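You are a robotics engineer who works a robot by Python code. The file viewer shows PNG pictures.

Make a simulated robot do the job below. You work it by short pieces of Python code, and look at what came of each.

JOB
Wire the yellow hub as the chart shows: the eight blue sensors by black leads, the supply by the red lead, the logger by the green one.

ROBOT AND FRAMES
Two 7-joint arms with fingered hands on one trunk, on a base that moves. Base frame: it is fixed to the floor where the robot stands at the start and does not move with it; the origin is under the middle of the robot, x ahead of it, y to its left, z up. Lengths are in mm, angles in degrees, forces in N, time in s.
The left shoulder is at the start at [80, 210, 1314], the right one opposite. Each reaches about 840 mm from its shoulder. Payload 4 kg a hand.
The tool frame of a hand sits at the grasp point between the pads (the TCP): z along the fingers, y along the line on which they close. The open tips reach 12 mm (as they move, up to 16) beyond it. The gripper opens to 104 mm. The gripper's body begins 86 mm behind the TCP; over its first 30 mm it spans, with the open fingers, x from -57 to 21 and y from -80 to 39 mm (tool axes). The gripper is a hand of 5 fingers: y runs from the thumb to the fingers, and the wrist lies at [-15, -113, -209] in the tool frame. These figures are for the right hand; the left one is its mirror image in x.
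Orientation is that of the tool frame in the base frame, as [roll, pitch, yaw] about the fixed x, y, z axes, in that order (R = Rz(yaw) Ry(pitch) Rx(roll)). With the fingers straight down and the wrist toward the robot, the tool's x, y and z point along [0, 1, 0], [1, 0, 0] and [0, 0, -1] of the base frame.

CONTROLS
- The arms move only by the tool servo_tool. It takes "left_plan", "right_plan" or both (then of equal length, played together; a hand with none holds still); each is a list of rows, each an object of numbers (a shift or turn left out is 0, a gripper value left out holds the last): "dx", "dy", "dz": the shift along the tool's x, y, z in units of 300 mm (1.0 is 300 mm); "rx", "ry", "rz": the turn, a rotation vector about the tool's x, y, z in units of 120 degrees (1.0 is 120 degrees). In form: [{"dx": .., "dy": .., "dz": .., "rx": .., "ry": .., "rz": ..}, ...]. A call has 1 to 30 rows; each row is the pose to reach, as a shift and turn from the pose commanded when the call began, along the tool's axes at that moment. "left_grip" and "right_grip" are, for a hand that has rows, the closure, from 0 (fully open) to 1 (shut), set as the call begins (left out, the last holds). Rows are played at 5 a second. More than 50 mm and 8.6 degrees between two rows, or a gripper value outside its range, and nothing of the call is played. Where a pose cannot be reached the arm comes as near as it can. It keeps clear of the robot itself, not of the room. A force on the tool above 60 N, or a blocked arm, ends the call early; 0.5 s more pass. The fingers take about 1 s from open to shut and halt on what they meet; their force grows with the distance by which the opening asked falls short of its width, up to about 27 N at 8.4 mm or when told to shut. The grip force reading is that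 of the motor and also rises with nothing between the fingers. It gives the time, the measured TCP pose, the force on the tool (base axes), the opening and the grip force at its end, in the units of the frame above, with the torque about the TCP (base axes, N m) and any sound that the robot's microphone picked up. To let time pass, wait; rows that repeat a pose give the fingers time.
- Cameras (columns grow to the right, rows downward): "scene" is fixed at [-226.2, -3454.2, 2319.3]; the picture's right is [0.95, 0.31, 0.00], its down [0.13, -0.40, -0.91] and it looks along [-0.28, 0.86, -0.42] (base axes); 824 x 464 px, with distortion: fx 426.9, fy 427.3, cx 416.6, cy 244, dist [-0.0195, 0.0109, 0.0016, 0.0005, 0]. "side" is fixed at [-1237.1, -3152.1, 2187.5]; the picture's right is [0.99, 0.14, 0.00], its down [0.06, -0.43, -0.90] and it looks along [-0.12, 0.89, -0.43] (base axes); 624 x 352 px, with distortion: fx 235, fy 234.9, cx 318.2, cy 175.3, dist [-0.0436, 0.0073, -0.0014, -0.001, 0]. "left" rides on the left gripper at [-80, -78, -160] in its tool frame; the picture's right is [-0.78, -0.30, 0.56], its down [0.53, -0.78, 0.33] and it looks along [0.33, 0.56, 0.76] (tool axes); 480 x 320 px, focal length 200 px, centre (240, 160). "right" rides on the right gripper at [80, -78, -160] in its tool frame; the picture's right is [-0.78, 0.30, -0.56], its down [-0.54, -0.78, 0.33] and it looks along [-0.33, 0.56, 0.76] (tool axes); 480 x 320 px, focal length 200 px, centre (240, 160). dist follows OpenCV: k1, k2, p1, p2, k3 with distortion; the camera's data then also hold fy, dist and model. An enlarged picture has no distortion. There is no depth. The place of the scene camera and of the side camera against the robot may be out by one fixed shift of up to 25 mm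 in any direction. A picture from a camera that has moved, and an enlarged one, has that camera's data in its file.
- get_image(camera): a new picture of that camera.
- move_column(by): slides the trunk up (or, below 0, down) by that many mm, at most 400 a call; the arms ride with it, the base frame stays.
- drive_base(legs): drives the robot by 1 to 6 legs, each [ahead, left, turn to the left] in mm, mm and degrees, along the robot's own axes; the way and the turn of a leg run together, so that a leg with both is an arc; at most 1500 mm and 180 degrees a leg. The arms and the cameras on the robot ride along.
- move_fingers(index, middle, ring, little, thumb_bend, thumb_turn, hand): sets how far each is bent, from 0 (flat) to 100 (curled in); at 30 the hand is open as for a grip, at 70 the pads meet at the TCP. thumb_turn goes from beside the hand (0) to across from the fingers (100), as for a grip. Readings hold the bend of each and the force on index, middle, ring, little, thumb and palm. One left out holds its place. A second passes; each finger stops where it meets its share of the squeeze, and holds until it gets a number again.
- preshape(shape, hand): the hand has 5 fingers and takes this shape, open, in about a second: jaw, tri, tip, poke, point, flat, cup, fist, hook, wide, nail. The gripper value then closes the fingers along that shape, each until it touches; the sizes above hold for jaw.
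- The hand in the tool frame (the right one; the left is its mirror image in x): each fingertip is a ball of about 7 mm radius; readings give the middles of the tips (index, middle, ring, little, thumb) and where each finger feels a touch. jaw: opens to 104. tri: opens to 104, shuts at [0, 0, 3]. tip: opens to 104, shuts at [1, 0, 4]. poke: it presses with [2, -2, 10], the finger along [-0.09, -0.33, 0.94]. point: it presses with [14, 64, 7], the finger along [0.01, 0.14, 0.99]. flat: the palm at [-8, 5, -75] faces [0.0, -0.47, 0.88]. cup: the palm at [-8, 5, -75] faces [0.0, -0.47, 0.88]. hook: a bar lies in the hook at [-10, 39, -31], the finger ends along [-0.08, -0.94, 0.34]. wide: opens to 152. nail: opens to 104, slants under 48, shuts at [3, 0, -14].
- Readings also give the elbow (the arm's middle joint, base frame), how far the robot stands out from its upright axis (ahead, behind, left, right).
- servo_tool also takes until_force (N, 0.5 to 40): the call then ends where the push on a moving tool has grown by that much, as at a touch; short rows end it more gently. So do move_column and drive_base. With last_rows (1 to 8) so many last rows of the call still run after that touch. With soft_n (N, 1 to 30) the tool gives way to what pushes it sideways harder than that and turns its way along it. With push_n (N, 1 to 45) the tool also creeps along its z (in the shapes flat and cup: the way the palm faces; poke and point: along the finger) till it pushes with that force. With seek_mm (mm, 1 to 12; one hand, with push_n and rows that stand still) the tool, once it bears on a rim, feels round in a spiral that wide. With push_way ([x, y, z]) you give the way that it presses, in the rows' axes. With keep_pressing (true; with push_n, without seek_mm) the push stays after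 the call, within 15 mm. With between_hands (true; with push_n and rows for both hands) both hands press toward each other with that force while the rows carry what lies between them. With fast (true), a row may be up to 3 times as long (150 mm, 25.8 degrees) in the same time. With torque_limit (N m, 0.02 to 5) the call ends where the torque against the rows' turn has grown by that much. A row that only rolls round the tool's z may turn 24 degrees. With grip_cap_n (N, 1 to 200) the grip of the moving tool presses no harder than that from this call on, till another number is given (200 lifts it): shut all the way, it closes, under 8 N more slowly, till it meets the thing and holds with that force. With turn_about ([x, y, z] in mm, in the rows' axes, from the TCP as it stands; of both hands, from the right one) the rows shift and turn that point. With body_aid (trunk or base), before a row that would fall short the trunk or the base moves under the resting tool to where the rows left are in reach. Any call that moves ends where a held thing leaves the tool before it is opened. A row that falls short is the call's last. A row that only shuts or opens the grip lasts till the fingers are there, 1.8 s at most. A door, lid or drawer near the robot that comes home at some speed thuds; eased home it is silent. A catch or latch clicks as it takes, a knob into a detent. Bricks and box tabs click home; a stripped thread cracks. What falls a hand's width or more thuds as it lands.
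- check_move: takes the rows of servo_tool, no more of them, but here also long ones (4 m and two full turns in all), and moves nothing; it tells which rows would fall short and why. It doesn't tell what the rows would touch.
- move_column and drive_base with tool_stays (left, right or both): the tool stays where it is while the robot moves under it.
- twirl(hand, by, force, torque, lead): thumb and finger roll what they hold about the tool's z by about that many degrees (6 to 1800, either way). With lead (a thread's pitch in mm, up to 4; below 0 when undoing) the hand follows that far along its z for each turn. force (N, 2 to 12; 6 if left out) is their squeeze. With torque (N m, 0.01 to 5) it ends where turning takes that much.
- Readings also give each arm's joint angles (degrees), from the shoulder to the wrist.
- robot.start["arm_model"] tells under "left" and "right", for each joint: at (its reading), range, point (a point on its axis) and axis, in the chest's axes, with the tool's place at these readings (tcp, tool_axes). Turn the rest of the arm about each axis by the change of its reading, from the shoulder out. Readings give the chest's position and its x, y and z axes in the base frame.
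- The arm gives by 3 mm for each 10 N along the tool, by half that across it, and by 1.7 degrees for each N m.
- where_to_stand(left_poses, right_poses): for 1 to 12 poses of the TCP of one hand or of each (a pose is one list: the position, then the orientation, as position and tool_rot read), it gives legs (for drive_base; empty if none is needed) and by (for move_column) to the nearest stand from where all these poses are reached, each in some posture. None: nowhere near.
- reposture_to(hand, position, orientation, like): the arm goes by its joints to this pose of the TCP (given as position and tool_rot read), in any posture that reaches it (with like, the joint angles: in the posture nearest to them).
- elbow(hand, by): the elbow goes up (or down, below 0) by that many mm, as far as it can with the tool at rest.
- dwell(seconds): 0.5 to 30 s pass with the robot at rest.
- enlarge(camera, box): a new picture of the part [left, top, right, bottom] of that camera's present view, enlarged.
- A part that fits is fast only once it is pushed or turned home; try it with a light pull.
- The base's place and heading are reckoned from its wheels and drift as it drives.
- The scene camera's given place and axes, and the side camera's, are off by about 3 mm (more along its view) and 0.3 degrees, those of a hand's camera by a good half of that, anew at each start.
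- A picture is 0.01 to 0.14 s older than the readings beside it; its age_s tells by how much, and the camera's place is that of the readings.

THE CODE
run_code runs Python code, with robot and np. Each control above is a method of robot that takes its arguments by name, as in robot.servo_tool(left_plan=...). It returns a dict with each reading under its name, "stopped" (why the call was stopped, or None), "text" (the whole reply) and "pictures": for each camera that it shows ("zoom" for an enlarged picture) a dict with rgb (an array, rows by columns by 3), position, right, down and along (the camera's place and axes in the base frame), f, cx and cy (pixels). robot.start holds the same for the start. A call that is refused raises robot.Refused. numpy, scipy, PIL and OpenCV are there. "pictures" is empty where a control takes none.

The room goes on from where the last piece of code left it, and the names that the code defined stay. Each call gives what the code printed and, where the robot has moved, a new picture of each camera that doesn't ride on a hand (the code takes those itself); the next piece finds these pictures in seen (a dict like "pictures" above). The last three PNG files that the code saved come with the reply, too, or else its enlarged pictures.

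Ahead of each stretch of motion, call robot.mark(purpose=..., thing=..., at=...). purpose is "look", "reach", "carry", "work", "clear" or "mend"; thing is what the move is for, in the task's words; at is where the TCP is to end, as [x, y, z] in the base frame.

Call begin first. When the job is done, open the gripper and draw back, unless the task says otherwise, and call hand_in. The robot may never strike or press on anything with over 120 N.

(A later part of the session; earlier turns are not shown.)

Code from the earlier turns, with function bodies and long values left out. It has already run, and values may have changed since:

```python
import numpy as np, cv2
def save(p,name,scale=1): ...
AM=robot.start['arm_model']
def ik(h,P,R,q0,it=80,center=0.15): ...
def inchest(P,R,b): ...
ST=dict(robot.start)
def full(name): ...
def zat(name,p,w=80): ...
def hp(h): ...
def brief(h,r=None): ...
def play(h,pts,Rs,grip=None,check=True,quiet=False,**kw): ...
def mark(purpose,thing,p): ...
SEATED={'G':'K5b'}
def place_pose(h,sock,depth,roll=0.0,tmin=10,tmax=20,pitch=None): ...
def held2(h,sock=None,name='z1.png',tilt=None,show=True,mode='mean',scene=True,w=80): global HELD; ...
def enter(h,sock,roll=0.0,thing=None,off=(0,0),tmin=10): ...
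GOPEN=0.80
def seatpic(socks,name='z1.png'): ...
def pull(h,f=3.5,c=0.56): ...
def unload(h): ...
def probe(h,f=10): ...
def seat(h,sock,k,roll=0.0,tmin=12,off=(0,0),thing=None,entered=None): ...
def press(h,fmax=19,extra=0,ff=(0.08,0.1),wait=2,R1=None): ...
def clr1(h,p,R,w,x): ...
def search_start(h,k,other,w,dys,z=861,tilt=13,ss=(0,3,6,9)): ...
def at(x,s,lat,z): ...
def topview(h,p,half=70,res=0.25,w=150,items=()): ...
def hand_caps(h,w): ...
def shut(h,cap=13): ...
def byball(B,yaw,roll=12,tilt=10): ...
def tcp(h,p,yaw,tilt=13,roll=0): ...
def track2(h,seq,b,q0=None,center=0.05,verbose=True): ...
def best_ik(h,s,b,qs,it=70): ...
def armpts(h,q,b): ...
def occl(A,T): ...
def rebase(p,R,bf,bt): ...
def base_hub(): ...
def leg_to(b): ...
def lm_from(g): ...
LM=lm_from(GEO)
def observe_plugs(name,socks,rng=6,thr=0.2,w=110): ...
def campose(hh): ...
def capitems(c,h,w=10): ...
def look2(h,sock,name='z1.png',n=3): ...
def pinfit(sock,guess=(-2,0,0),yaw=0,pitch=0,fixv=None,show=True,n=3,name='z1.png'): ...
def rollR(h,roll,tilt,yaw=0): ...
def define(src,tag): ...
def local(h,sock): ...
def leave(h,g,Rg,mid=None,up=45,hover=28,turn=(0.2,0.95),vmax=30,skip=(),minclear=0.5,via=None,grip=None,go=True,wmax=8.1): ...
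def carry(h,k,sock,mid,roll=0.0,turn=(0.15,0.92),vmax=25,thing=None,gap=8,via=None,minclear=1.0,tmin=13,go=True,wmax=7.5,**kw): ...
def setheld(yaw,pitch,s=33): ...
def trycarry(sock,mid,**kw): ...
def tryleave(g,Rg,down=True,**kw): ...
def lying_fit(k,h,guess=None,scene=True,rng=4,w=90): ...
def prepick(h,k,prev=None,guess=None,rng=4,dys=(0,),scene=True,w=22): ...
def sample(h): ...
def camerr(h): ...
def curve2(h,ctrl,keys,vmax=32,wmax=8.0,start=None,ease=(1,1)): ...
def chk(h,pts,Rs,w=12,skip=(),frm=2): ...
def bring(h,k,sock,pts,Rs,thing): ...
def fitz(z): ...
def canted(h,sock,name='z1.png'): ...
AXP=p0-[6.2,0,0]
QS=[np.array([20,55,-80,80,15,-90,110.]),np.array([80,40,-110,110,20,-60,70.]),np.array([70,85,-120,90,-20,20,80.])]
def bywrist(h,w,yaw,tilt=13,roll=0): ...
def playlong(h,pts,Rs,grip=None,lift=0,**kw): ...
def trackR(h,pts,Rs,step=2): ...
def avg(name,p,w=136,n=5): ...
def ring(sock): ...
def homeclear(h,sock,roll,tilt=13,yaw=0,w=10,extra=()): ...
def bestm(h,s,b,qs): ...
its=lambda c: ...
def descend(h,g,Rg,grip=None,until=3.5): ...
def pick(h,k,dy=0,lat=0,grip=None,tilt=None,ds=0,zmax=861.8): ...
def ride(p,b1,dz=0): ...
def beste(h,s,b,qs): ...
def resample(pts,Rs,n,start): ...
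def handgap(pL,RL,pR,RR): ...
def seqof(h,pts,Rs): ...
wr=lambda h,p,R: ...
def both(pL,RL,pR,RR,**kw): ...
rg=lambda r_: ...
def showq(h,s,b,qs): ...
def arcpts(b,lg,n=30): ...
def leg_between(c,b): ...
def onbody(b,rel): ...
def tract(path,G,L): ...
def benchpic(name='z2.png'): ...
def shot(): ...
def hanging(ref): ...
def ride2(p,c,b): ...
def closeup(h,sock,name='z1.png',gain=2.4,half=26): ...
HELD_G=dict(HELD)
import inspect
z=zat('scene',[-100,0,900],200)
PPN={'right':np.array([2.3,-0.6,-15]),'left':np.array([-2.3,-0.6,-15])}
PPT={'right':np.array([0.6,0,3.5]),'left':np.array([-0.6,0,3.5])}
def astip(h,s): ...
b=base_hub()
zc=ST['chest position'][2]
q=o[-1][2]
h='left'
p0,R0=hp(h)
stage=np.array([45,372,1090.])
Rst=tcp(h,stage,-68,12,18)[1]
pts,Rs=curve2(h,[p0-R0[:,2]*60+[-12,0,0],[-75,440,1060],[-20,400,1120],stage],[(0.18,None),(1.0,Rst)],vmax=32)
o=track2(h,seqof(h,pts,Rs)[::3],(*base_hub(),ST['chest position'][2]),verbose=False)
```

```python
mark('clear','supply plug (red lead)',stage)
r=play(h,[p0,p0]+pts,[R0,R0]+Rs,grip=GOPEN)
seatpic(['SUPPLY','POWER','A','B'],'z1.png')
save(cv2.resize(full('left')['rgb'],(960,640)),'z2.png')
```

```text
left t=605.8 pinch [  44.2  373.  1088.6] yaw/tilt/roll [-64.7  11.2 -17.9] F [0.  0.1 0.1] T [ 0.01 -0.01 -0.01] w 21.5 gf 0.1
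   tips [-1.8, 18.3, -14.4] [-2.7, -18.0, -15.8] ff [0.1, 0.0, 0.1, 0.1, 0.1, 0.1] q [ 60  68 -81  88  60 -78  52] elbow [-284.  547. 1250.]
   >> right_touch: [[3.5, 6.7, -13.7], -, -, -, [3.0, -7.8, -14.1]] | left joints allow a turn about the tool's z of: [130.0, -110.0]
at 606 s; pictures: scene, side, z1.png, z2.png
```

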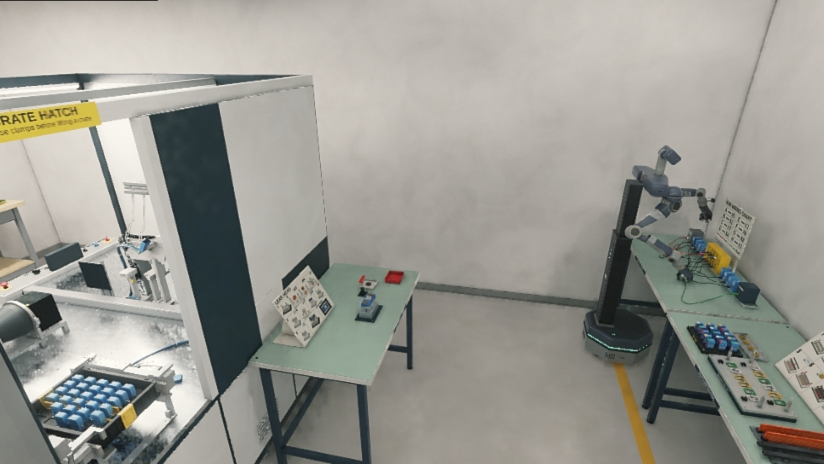

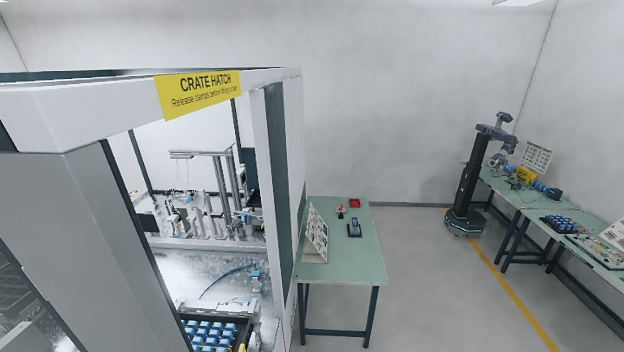

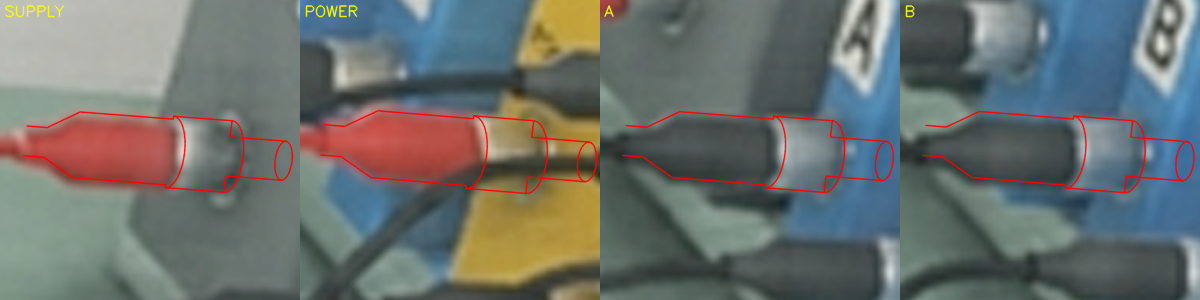

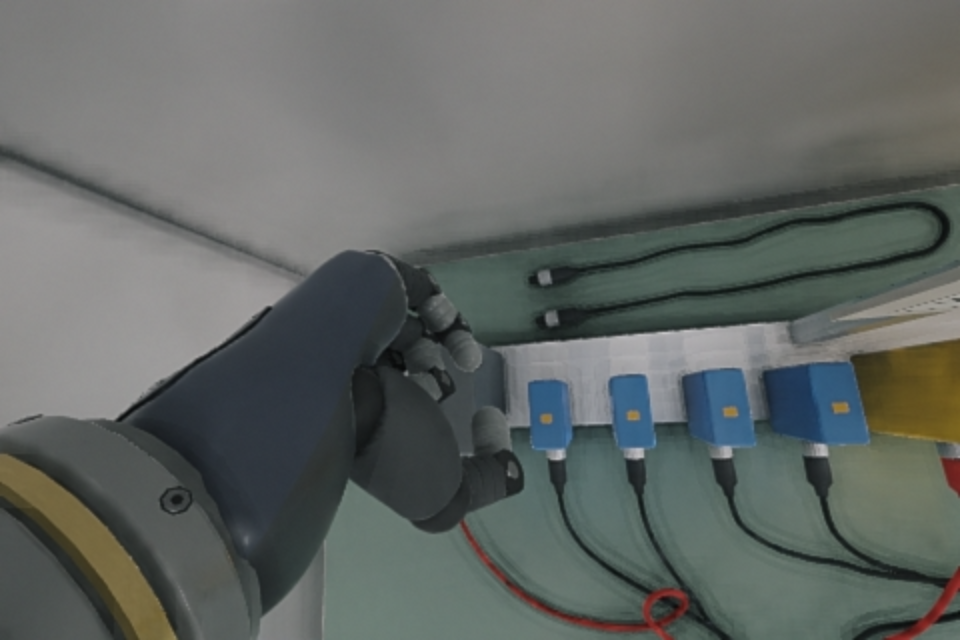

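```python
h='right'; CUR='Gb'; print({k:np.round(v,2) for k,v in HELD_G.items()})
held2(h,scene=False); brief(h)
setheld(0.2,3,31); e,Re=place_pose(h,'BUS',-10,38,12); print(e.round(1),np.round(seqof(h,[e],[Re])[0][3:],1))
p0,R0=hp(h)
pts,Rs=curve2(h,[p0+[-8,0,70],[-245,-215,1010],[-150,-130,1040],e+[-45,0,12],e],[(0.12,None),(0.85,Re)],vmax=28)
print(chk(h,pts,Rs,skip=('Gb',))); trackR(h,pts,Rs); print(np.round(pts))
```

```text
{'tip': array([32.1 , -2.18, -7.72]), 'a': array([0.98, 0.  , 0.21]), 'good': np.float64(0.81)}
held: tip [-234.1 -200.5  857.1] yaw,pitch [85.   0.3] good 0.81 grip pt [-0.5  0.5] s 30.4 in-hand yaw,pitch [-1.7 12.3]  
right t=605.8 pinch [-236.3 -230.9  857.3] yaw/tilt/roll [83.3 12.6 -0.2] F [0.5 0.7 0.9] T [-0.   -0.03 -0.01] w 9.4 gf 5.5
   tips [4.2, 11.9, -14.2] [3.3, -13.9, -14.9] ff [6.8, 0.1, 0.0, 0.0, 7.2, 0.1] q [-24 -47  35 100  62 -30 -30] elbow [-619. -209. 1171.]
[ -40.6 -100.8  945.6] [ 0.3 12.2 38. ]
(19, [(10.7, 'in X4', 'thumb mid', 18), (31.7, 'hub', 'thumb tip', 18)], 'every row is in reach')
[(0, 18), (0, 16), (0, 23), (0, 18), (0, 17), (0, 18), (0, 12), (0, 13), (0, 18), (0, 19), (0, 19)] [ -2.   7.   3.  98.   0. -95.  96.]
[[-237. -231.  865.]
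 [-239. -230.  883.]
 [-238. -226.  910.]
 [-234. -219.  936.]
 [-227. -210.  955.]
 [-218. -201.  968.]
 [-209. -192.  978.]
 [-199. -183.  985.]
 [-189. -174.  990.]
 [-178. -166.  993.]
 [-166. -157.  994.]
 [-154. -148.  994.]
 [-139. -138.  991.]
 [-121. -128.  986.]
 [ -99. -116.  976.]
 [ -77. -107.  964.]
 [ -57. -102.  953.]
 [ -45. -101.  947.]
 [ -41. -101.  946.]]
at 606 s; pictures: scene, side, z1.png
```

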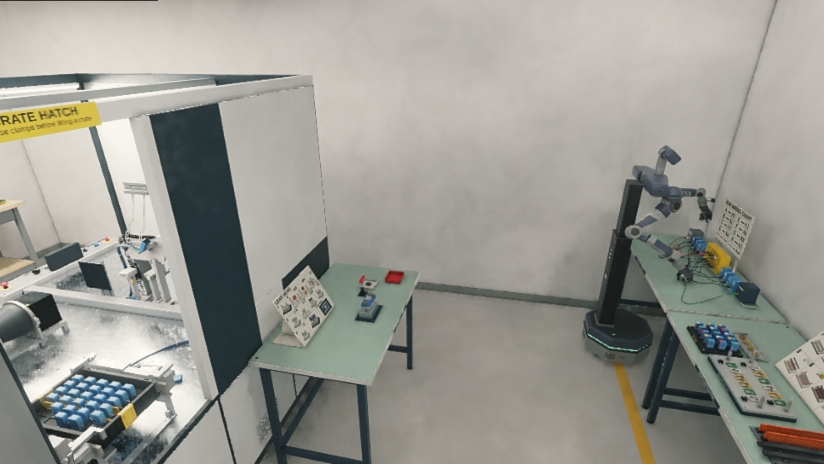

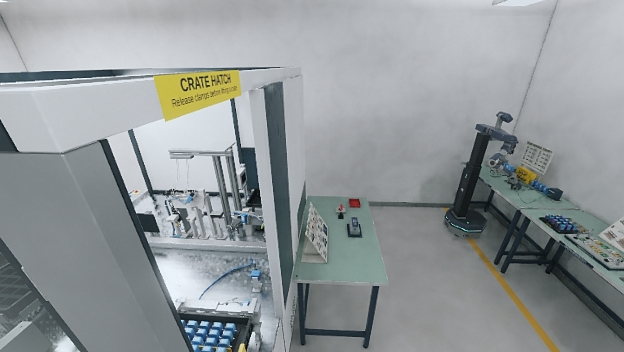

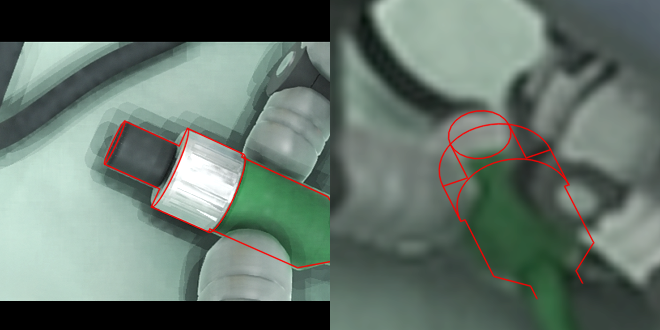

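```python
tip,a=bring(h,'Gb','BUS',pts,Rs,'green lead, plug to BUS')
z=zat('scene',[-100,-150,900],136); save(z['rgb'],'z2.png')
```

```text
19 [(10.7, 'in X4', 'thumb mid', 18), (31.7, 'hub', 'thumb tip', 18)] every row is in reach
right t=610.0 pinch [-42.  -98.8 947.2] yaw/tilt/roll [ -6.8   9.6 -38.2] F [ 0.1  0.3 -0.5] T [-0.01 -0.02  0.01] w 9.0 gf 5.9
   tips [2.0, 10.8, -12.5] [3.3, -13.9, -14.9] ff [6.3, 0.0, 0.0, 0.0, 6.3, 0.1] q [ -5   7   6  98   0 -96  96] elbow [-387. -124. 1068.]
   >> right_touch: [[2.8, 6.2, -13.9], -, -, -, [2.6, -8.2, -14.9]] | right joints allow a turn about the tool's z of: [30.0, -250.0]
ledE [ 1.8 -1. ] | ledF [ 2.  -1.2] | right X8 [ 1.5 -0.7] 0.29 | right X7 [ 1.5 -1.8] 0.17 | right X4 [ 1.1 -1.3] 0.29 | right X6 [ 1.6 -1.2] 0.31 | right X3 [ 1.5 -1.7] 0.27 | 
local shift [-1.6  1.2]
held: tip [-11.1 -98.2 948.4] yaw,pitch [ 2.1 -0.1] good 0.66 grip pt [ 0.5 -2.1] s 33.0 in-hand yaw,pitch [-1.  13.2] scene: +4.0 along the ray (score 0.16) unused tip-socket [-11.1   5.6  -1. ]
at 610 s; pictures: scene, side, z1.png, z2.png
```

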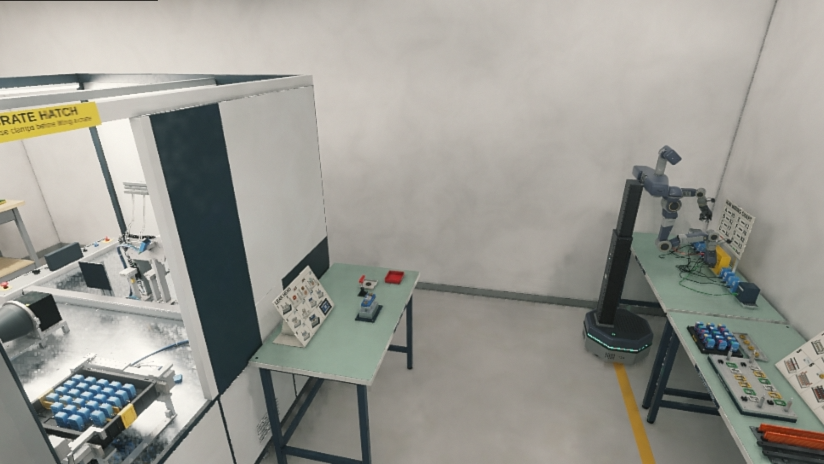

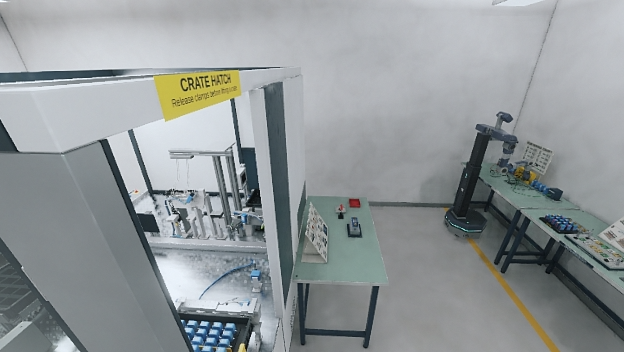

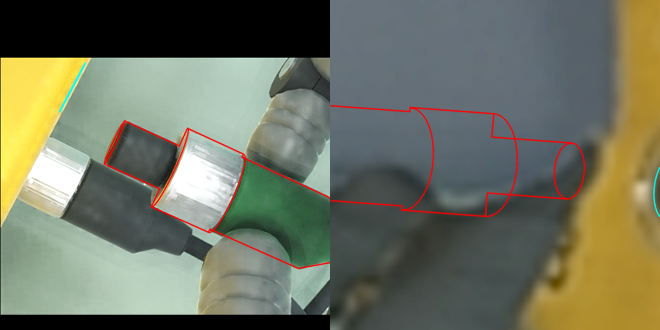

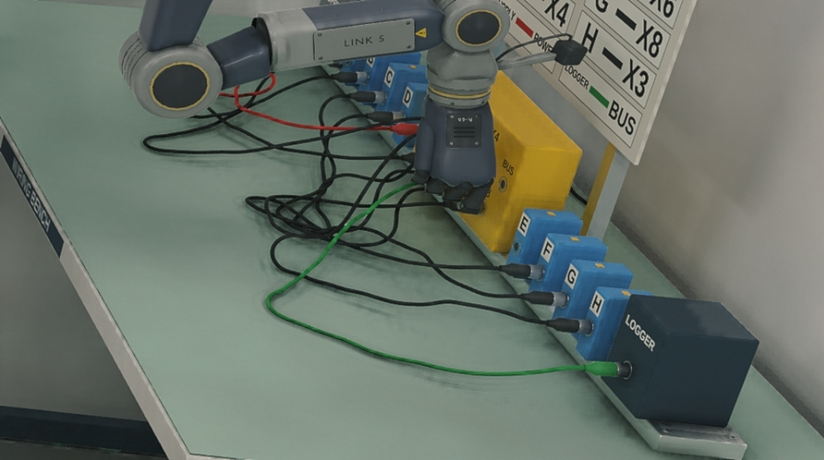

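```python
sh=local(h,'BUS')
for fd in (2.0,3.0):
    held2(h,'BUS',shift=sh,fixd=fd)
print(camerr(h), LM['BUS'])
```

```text
ledE [ 1.8 -1. ] | ledF [ 2.  -1.2] | right X8 [ 1.4 -0.7] 0.29 | right X7 [ 1.5 -1.8] 0.17 | right X4 [ 1.1 -1.3] 0.30 | right X6 [ 1.6 -1.2] 0.31 | right X3 [ 1.5 -1.7] 0.27 | 
local shift [-1.6  1.2]
held: tip [-11.5 -97.7 946.5] yaw,pitch [2.1 0.9] good 0.54 grip pt [1.7 0.2] s 32.1 in-hand yaw,pitch [-1.6 12.3] scene: +4.0 along the ray (score 0.17) tip-socket [-11.5   6.1  -2.9]
held: tip [-11.7 -97.4 945.6] yaw,pitch [2.2 1.4] good 0.54 grip pt [2.2 1.3] s 31.7 in-hand yaw,pitch [-2. 12.] scene: +3.8 along the ray (score 0.17) tip-socket [-11.7   6.4  -3.8]
[ 0.73220442 -2.13170263 -0.22576365] [   0.         -103.80207936  949.41148473]
at 610 s; pictures: z1.png
```

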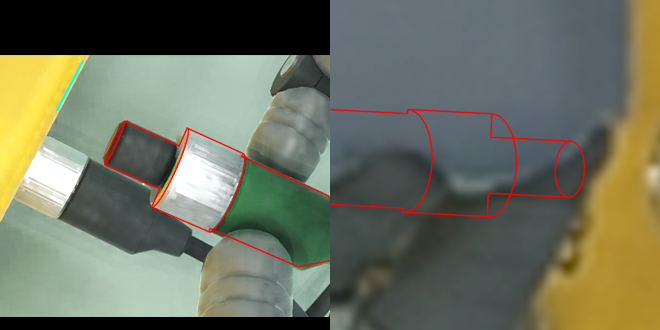

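```python
held2(h,'BUS',shift=sh,fixd=1.0,show=False)
d=enter(h,'BUS',roll=38,tmin=12,thing='green plug into BUS')
look2(h,'BUS')
```

```text
held: tip [-11.3 -97.9 947.5] yaw,pitch [2.1 0.4] good 0.66 grip pt [ 1.1 -0.9] s 32.5 in-hand yaw,pitch [-1.2 12.7] scene: +4.0 along the ray (score 0.17) tip-socket [-11.3   5.9  -2. ]
clearance at home [(8.5, 'hub', 'thumb tip'), (10.6, 'in X4', 'thumb mid'), (13.1, 'E', 'index base')]
right t=612.6 pinch [ -26.  -105.4  948.7] yaw/tilt/roll [ -9.1   9.3 -37.9] F [-0.9 -0.5 -0.9] T [ 0.03 -0.03 -0.04] w 8.3 gf 12.2
   tips [3.2, 10.1, -13.9] [2.9, -13.7, -15.5] ff [11.0, 0.0, 0.0, 0.1, 10.2, 0.0] q [ -5  11   6  95  -1 -96  98] elbow [-366. -124. 1066.]
   >> right_touch: [[2.4, 6.1, -14.6], -, -, -, [3.6, -8.5, -15.3]] | right joints allow a turn about the tool's z of: [40.0, -250.0] | stopped in row 9 (right hand): the force on the tool changed by as much as was asked; the commanded pose now lies on the row's line, as far along as the tool got
depth 4.7 off axis [-1.8 -0.6]
at 613 s; pictures: scene, side, z1.png
```

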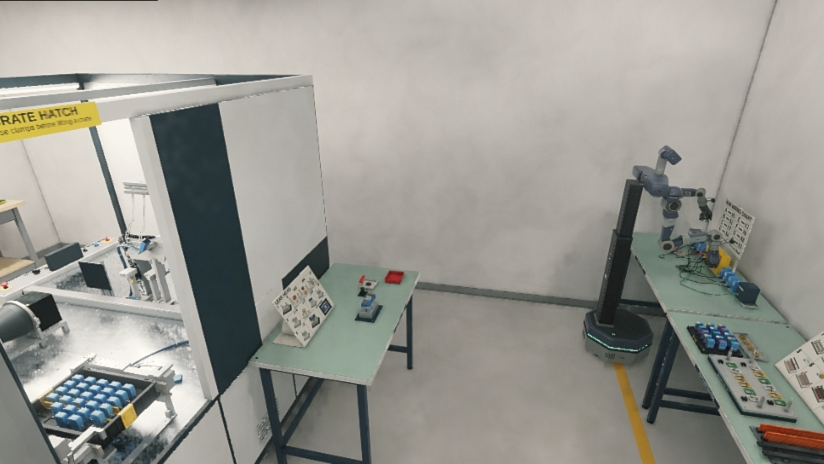

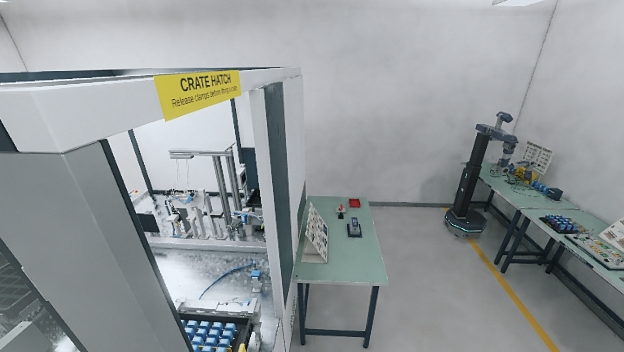

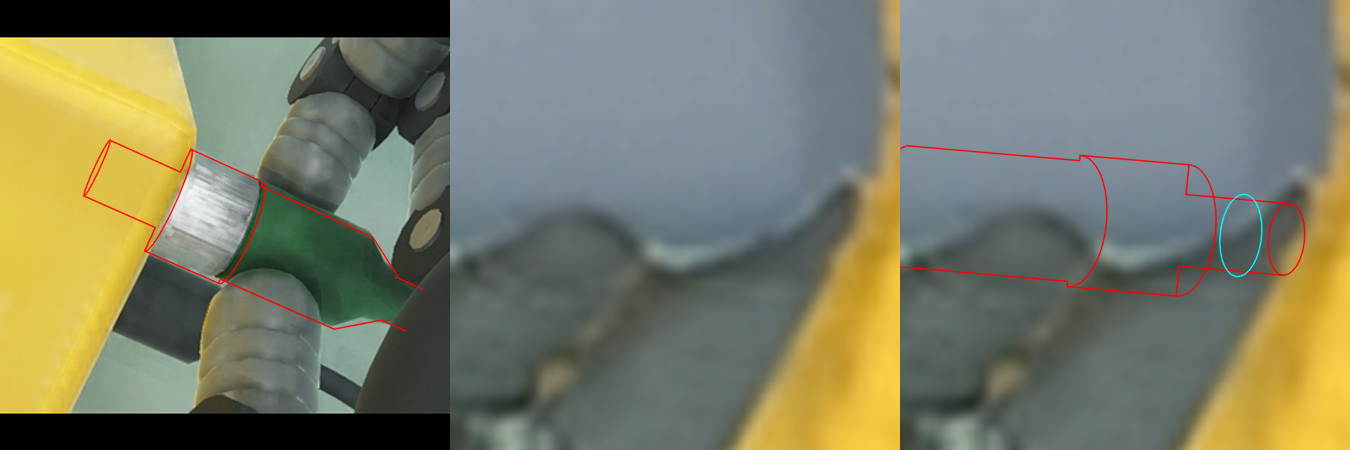

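```python
x=canted(h,'BUS')
ok=press(h,fmax=19,extra=1.5)
print(ok)
if ok:
    f=pull(h)
    if f>1.0 and (hp(h)[0]-AXP)[0]>9.0: SEATED['BUS']='Gb'; print('SEATED')
x=canted(h,'BUS')
```

```text
ledE [ 1.6 -0.4] | ledF [ 1.6 -0.6] | right X8 [-1.9 -0.3] 0.23 | right X7 [-2.  -1.3] 0.16 | right X4 [ 0.8 -0.8] 0.30 | right X6 [-2.1 -0.5] 0.25 | right X3 [ 1.1 -1. ] 0.28 | 
local shift [-0.5  0.6]
depth, dv, yaw, pitch [5.2 0.1 5.4 0.8] 0.16
right t=615.9 pinch [ -17.6 -104.9  950.2] yaw/tilt/roll [ -9.6   8.6 -37.8] F [-7.2 -2.3  0.5] T [ 0.04 -0.06 -0.1 ] w 8.3 gf 27.6
   tips [4.4, 11.3, -14.2] [0.8, -11.9, -15.7] ff [24.9, 0.1, 0.0, 0.0, 24.4, 0.0] q [ -5  13   6  93  -1 -97  98] elbow [-356. -118. 1066.]
   >> right_touch: [[3.6, 6.8, -13.5], -, -, -, [1.3, -8.5, -16.3]] | right joints allow a turn about the tool's z of: [40.0, -250.0] | heard: snap | stopped in row 13 (right hand): the force on the tool changed by as much as was asked; the commanded pose now lies on the row's line, as far along as the tool got
depth 13.1 off axis [-1.3  0.8]
True
pull: mean force [ 4.3  0.8 -0.8] moved [-0.7  0.5  0.8] depth 12.5 []
SEATED
ledE [ 0.2 -2. ] | ledF [ 0.2 -2.2] | right X8 [-4.2 -1.7] 0.04 | right X7 [-1.1 -3. ] 0.06 | right X4 [-0.6 -2.3] 0.30 | right X6 [-2.3 -2. ] 0.11 | right X3 [-0.4 -2.4] 0.28 | right BUS [-0.2 -2.7] 0.14 | 
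local shift [0.  2.2]
depth, dv, yaw, pitch [10.5  0.2  1.4 -0.3] 0.14
at 617 s; pictures: scene, side, z1.png
```

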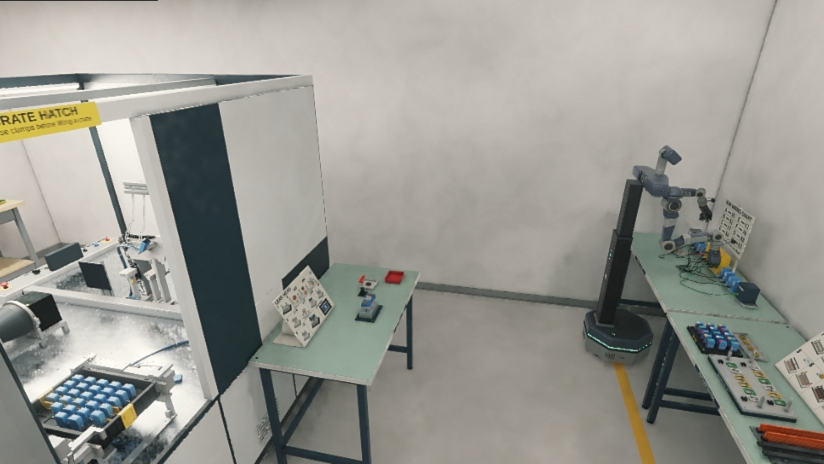

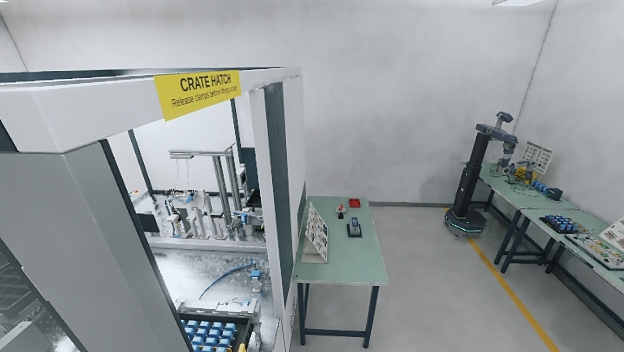

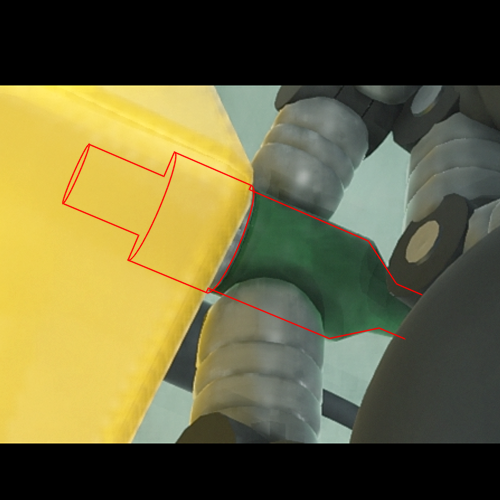

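```python
print(type(QS), {k:np.round(v).tolist() for k,v in QS.items()} if isinstance(QS,dict) else np.round(QS))
for hh in ('left','right'):
    print(hh,np.round(armpts(hh,np.array(ST[hh+'_joint angles']),(*base_hub(),ST['chest position'][2]))))
print({k:ST[k] for k in ST if 'stands' in k or 'travel' in k or 'robot' in k})
for roll in (20,25,30,35,40): print('X1 left',roll,[homeclear('left','X1',roll,t) for t in (13,)])
for roll in (-8,-3,0,5,10): print('E right',roll,[homeclear('right','E',roll,t) for t in (13,)])
for roll in (10,20,30): print('E left',roll,[homeclear('left','E',roll,t) for t in (13,)])
```

```text
<class 'list'> [[  20.   55.  -80.   80.   15.  -90.  110.]
 [  80.   40. -110.  110.   20.  -60.   70.]
 [  70.   85. -120.   90.  -20.   20.   80.]]
left [[-403.  299. 1364.]
 [-285.  551. 1250.]
 [ -25.  410. 1303.]
 [  41.  374. 1076.]]
right [[-402. -121. 1365.]
 [-359. -115. 1067.]
 [ -76. -125. 1168.]
 [ -18.  -92.  939.]]
{'trunk travel left (down, up)': [-740.0, 100.0], 'robot x, y, heading': [490.5, -142.4, 6.0], 'stands out': [592.0, 270.0, 536.0, 278.0]}
X1 left 20 [([(4.0, 'in X2', 'thumb mid'), (10.1, 'hub', 'thumb tip')], [(2.7, 'in X2', 'thumb mid')])]
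X1 left 25 [([(6.8, 'in X2', 'thumb mid'), (10.1, 'hub', 'thumb tip')], [(6.2, 'in X2', 'thumb mid')])]
X1 left 30 [([(9.8, 'in X2', 'thumb mid'), (10.1, 'hub', 'thumb tip')], [(9.6, 'in X2', 'thumb tip')])]
X1 left 35 [([(10.1, 'hub', 'thumb tip'), (12.7, 'in X2', 'thumb mid')], [(10.1, 'hub', 'thumb tip')])]
X1 left 40 [([(10.1, 'hub', 'thumb tip'), (14.3, 'in POWER', 'index mid')], [(10.1, 'hub', 'thumb tip')])]
E right -8 [([(3.1, 'in BUS', 'thumb base'), (10.1, 'E', 'thumb tip')], [(0.7, 'in BUS', 'thumb base')])]
E right -3 [([(6.9, 'in BUS', 'thumb base'), (10.1, 'E', 'thumb tip')], [(3.9, 'in BUS', 'thumb base')])]
E right 0 [([(8.9, 'in BUS', 'thumb base'), (9.7, 'in F', 'index mid')], [(5.9, 'in BUS', 'thumb base')])]
E right 5 [([(5.3, 'in F', 'index base'), (10.1, 'E', 'thumb tip')], [(2.8, 'in F', 'index mid')])]
E right 10 [([(0.9, 'in F', 'index base'), (10.1, 'E', 'thumb tip')], [(-1.6, 'in F', 'index base')])]
E left 10 [([(9.2, 'in BUS', 'index base'), (10.1, 'E', 'thumb tip')], [(7.9, 'in BUS', 'index base')])]
E left 20 [([(3.4, 'in BUS', 'index base'), (10.1, 'E', 'thumb tip')], [(2.9, 'in BUS', 'index base')])]
E left 30 [([(-5.9, 'in BUS', 'knuckles'), (10.1, 'E', 'thumb tip')], [(-5.9, 'in BUS', 'knuckles')])]
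at 617 s; pictures: none, as the robot has not moved
```

```python
QSL=[np.array(q,float) for q in ([20,55,-80,80,15,-90,110],[60,47,-97,78,18,-88,126],[5,10,-6,95,0,-96,-96],[24,-47,-35,100,-62,-30,30])]
print(np.array(AM['right']['range']).tolist())
QSR=[np.array(q,float) for q in ([-5,13,6,93,-1,-97,98],[-20,55,80,80,-15,-90,-110],[-60,47,97,78,-18,-88,-126],[-24,-47,35,99,62,-30,-30],[-60,47,97,78,-18,-88,126],[-20,55,80,80,-15,-90,110])]
sX=(-19,75,967.4,0,13,32); sE=(-19,-174,904.5,0,13,0)
import time; t0=time.time()
for bu in (-500,-560,-620,-680):
    for bv in (-50,20,90):
        out=[]
        for z_ in (1200,1300,1400):
            b=(bu,bv,0,z_); out.append((beste('left',sX,b,QSL[:2])[:2],beste('right',sE,b,[QSR[0],QSR[4]])[:2]))
        print(bu,bv,out)
print(time.time()-t0)
```

```text
[[-107.0, 107.0], [-66.0, 124.0], [-147.0, 147.0], [2.0, 147.0], [-164.0, 164.0], [-115.0, 115.0], [-172.0, 172.0]]
-500 -50 [((13, 348), (28, 406)), ((9, 366), (30, 444)), ((22, 409), (37, 499))]
-500 20 [((7, 371), (31, 377)), ((6, 388), (32, 417)), ((21, 429), (40, 476))]
-500 90 [((3, 405), (33, 359)), ((5, 421), (35, 402)), ((21, 459), (44, 462))]
-560 -50 [((16, 406), (29, 457)), ((15, 422), (33, 491)), ((27, 460), (41, 541))]
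-560 20 [((12, 426), (32, 431)), ((13, 441), (36, 467)), ((26, 478), (45, 520))]
-560 90 [((8, 456), (34, 416)), ((13, 471), (40, 453)), ((27, 504), (50, 507))]
-620 -50 [((17, 465), (29, 510)), ((21, 479), (35, 540)), ((34, 512), (15, 587))]
-620 20 [((15, 483), (32, 487)), ((20, 496), (38, 519)), ((34, 528), (28, 567))]
-620 90 [((13, 509), (35, 474)), ((21, 522), (42, 506)), ((36, 553), (35, 556))]
-680 -50 [((20, 524), (29, 564)), ((29, 537), (9, 592)), ((29, 567), (-198, 599))]
-680 20 [((20, 540), (32, 544)), ((30, 552), (25, 573)), ((19, 581), (-129, 599))]
-680 90 [((21, 564), (36, 532)), ((23, 575), (32, 561)), ((-43, 599), (-59, 599))]
9.114264249801636
at 617 s; pictures: none, as the robot has not moved
```

```python
b5=(-620,30,0,1370)
def sweep(h,s0,pos,b,q0):
    P1,R1=tcp(h,s0[:3],*s0[3:]); p,r=inchest(P1,R1,b); q,e,mg,_=ik(h,p,r,q0,it=80)
    o=track2(h,[(-150,(s0[1]+pos[1])/2,1000,0,13,s0[5]/2),(*pos,900,0,13,0),(*pos,858,0,13,0)],b,q0=q,verbose=False); qq=o[-1][2]; res={0:(int(o[-1][0]),int(o[-1][1]))}
    for sg in (1,-1):
        ys=[sg*y for y in range(30,200,30)]; o2=track2(h,[(*pos,858,y,13,0) for y in ys],b,q0=qq,verbose=False)
        for y,a in zip(ys,o2): res[y]=(int(a[0]),int(a[1]))
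    return ' '.join('%d:%s'%(y,res[y][1] if res[y][0]<1 else 'X') for y in sorted(res))
for pos in ((-230,420),(-280,330),(-330,200),(-340,50)): print('L',pos,sweep('left',sX,pos,b5,QSL[0]))
for pos in ((-350,100),(-350,-50),(-350,-200)): print('R',pos,sweep('right',sE,pos,b5,QSR[0]))
benchpic('z2.png')
```

```text
L (-230, 420) -180:14 -150:19 -120:28 -90:45 -60:60 -30:55 0:53 30:26 60:11 90:2 120:X 150:X 180:X
L (-280, 330) -180:1 -150:21 -120:41 -90:38 -60:39 -30:40 0:46 30:21 60:3 90:X 120:X 150:X 180:X
L (-330, 200) -180:X -150:X -120:9 -90:23 -60:29 -30:34 0:29 30:11 60:14 90:X 120:X 150:X 180:X
L (-340, 50) -180:23 -150:23 -120:39 -90:41 -60:43 -30:17 0:2 30:X 60:X 90:X 120:X 150:X 180:X
R (-350, 100) -180:X -150:X -120:X -90:X -60:X -30:X 0:9 30:16 60:26 90:36 120:39 150:37 180:41
R (-350, -50) -180:X -150:X -120:X -90:X -60:X -30:X 0:6 30:21 60:40 90:30 120:16 150:X 180:1
R (-350, -200) -180:X -150:X -120:X -90:X -60:0 -30:10 0:25 30:29 60:18 90:8 120:X 150:X 180:1
at 617 s; pictures: z2.png
```

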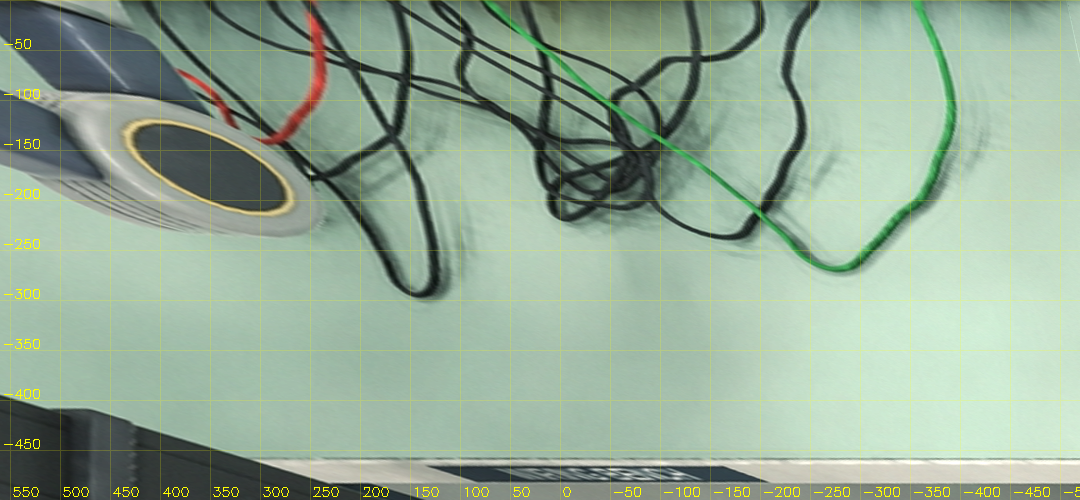

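```python
import linecache
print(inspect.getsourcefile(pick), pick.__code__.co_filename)
cells={k:''.join(v[2]) for k,v in linecache.cache.items() if k.startswith(pick.__code__.co_filename[:4]) and len(v)>2}
print(len(cells), list(cells)[:3])
for k,s in cells.items():
    if 'preshape' in s and 'linecache' not in s:
        print('-----',k); print(s[:1100])
```

```text
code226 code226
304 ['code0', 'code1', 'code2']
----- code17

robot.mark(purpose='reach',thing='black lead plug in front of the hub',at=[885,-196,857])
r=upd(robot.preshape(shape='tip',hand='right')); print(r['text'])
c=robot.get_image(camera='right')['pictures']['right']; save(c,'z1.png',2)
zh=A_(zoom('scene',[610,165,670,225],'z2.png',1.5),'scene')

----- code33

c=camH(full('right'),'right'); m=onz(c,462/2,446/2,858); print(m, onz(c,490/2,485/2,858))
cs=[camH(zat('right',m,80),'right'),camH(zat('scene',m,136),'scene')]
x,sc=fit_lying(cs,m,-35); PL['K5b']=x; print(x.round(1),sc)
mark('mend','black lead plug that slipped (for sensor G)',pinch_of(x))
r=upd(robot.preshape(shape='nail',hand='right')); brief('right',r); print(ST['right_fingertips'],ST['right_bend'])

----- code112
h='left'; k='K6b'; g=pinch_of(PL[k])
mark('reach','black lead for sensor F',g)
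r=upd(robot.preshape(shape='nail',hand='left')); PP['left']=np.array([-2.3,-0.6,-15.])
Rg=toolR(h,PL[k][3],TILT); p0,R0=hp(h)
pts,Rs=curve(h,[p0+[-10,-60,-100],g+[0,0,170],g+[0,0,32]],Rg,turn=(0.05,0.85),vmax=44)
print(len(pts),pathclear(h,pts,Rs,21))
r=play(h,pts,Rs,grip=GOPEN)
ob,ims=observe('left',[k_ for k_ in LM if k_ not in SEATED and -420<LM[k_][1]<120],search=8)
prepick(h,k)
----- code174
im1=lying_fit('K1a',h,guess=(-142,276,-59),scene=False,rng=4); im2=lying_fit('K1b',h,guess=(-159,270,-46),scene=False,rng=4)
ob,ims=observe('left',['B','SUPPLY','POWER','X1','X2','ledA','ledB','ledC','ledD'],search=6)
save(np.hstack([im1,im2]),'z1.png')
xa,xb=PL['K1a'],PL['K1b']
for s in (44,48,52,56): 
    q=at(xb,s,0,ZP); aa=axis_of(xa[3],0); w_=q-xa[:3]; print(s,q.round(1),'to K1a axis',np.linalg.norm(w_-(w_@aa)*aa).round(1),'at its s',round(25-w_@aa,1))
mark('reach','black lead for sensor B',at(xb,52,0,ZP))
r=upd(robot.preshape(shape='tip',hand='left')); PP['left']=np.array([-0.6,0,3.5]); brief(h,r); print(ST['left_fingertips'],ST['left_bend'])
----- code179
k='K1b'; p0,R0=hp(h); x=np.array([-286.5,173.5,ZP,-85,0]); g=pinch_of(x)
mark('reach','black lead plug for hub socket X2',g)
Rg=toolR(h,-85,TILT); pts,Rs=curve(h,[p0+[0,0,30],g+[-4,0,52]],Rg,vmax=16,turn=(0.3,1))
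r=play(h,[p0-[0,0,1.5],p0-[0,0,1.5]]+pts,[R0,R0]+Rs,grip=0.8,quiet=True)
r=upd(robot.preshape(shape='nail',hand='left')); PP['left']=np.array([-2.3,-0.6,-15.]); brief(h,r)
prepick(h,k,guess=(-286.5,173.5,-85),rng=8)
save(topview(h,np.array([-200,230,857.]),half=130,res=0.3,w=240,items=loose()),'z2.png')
at 617 s; pictures: none, as the robot has not moved
```

```python
h='right'; p0,R0=hp(h)
wait=np.array([-150,-250,1085.]); Rw=tcp(h,wait,40,13,8)[1]
pts,Rs=curve2(h,[p0-R0[:,2]*60+[-10,0,0],[-90,-190,1085],wait],[(0.22,None),(1.0,Rw)],vmax=32)
print(chk(h,pts,Rs,w=22,skip=('in BUS',),frm=0)); print(chk(h,pts,Rs,w=22,frm=1)); trackR(h,pts,Rs)
print(np.round(pts[:6]))
```

```text
(12, [(12.1, 'hub', 'thumb tip', 0), (16.1, 'in X4', 'thumb mid', 0)], 'every row is in reach')
(12, [(19.3, 'in BUS', 'index tip', 1), (20.6, 'hub', 'thumb tip', 1)], 'every row is in reach')
[(0, 17), (0, 8), (0, 0), (9, 0), (0, 4), (0, 12), (0, 13)] [  18.   -1.   17.  134.    3. -102.   22.]
[[ -22. -109.  957.]
 [ -30. -121.  973.]
 [ -43. -137.  997.]
 [ -58. -154. 1019.]
 [ -74. -172. 1040.]
 [ -91. -190. 1057.]]
at 617 s; pictures: scene, side
```

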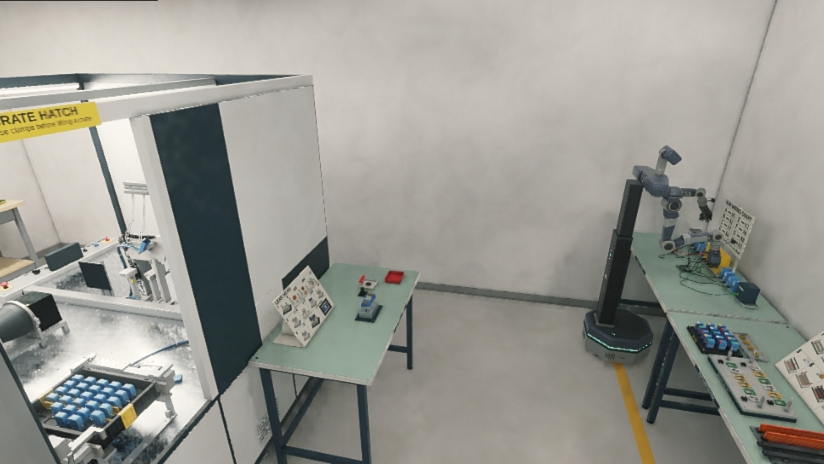

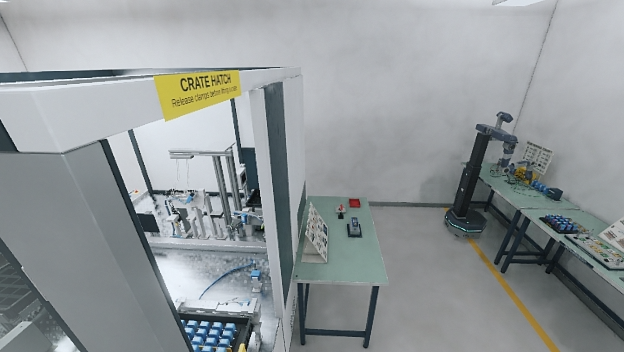

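```python
OPT={}
for i,(w_,yw,rl,k1) in enumerate((((-130,-200,1060),55,0,(0.15,0.7)),((-120,-170,1065),60,-5,(0.15,0.8)),((-150,-150,1060),65,0,(0.15,0.8)))):
    wait=np.array(w_,float); Rw=tcp(h,wait,yw,10,rl)[1]
    pts,Rs=curve2(h,[p0-R0[:,2]*55+[-12,0,0],[-70,-160,1050],wait],[(k1[0],None),(k1[1],Rw)],vmax=32); OPT[i]=(pts,Rs,wait)
    print(chk(h,pts,Rs,w=22,frm=1)); trackR(h,pts,Rs)
```

```text
(15, [(17.3, 'in BUS', 'index tip', 1), (20.6, 'hub', 'thumb tip', 1)], 'every row is in reach')
[(0, 17), (0, 11), (0, 10), (0, 14), (0, 21), (0, 24), (0, 15), (0, 13), (0, 13)] [  7. -13.  12. 134.  -0. -83.  21.]
(15, [(17.4, 'in BUS', 'index tip', 1), (20.7, 'hub', 'thumb tip', 1)], 'every row is in reach')
[(0, 17), (0, 11), (0, 11), (0, 14), (0, 22), (0, 24), (0, 15), (0, 11), (0, 11)] [  2. -17.   8. 135.  -5. -76.  24.]
(15, [(18.2, 'in BUS', 'index tip', 1), (21.3, 'hub', 'thumb tip', 1)], 'every row is in reach')
[(0, 17), (0, 10), (0, 9), (0, 12), (0, 18), (0, 21), (0, 12), (0, 8), (0, 8)] [  3. -21.   7. 138.   1. -80.  20.]
at 617 s; pictures: scene, side
```

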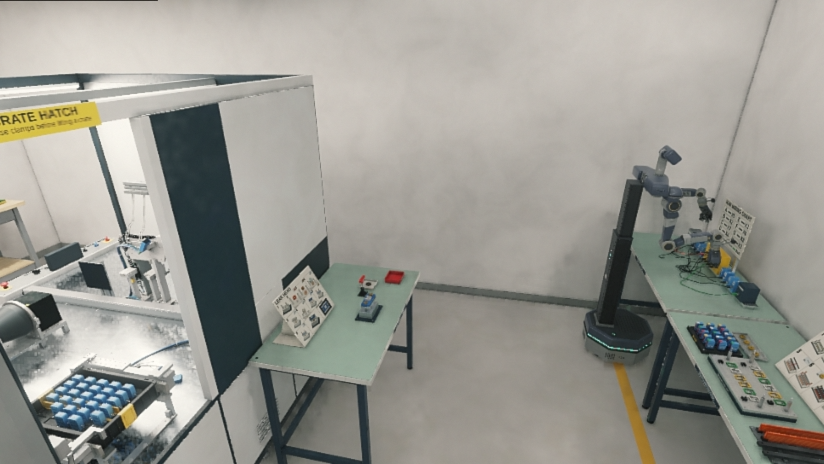

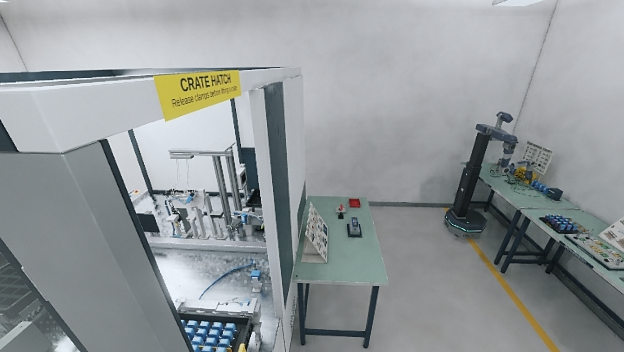

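```python
pts,Rs,wait=OPT[0]
mark('clear','green plug in BUS',wait)
r=play(h,[p0,p0]+pts,[R0,R0]+Rs,grip=GOPEN)
seatpic(['BUS','X4','X8','LOGGER'],'z1.png')
ims=[lying_fit(k,'left',scene=False,rng=4,w=70) for k in ('K8a','K8b')]; save(np.hstack(ims),'z2.png')
save(topview('left',np.array([130,330,857.]),half=110,res=0.3,w=200),'z3.png')
```

```text
right t=622.8 pinch [-134.4 -202.4 1058.1] yaw/tilt/roll [54.8 10.   0.2] F [0.5 0.1 0.1] T [-0.02  0.02  0.01] w 21.0 gf 0.0
   tips [1.9, 17.4, -13.1] [1.7, -18.7, -14.7] ff [0.0, 0.0, 0.0, 0.0, 0.1, 0.0] q [  7 -15  11 134  -1 -82  22] elbow [-498. -112. 1079.]
   >> right joints allow a turn about the tool's z of: [50.0, -80.0]
K8a first fit [117.6 349.2 857.4  94.9   1.2] 0.3 | hand camera [117.5 349.  857.4  95.    1.9] good 0.88
K8b first fit [161.3 352.6 857.4  95.    1.3] 0.36 | hand camera [161.3 352.5 857.4  95.3   2.6] good 0.90
at 623 s; pictures: scene, side, z1.png, z2.png, z3.png
```

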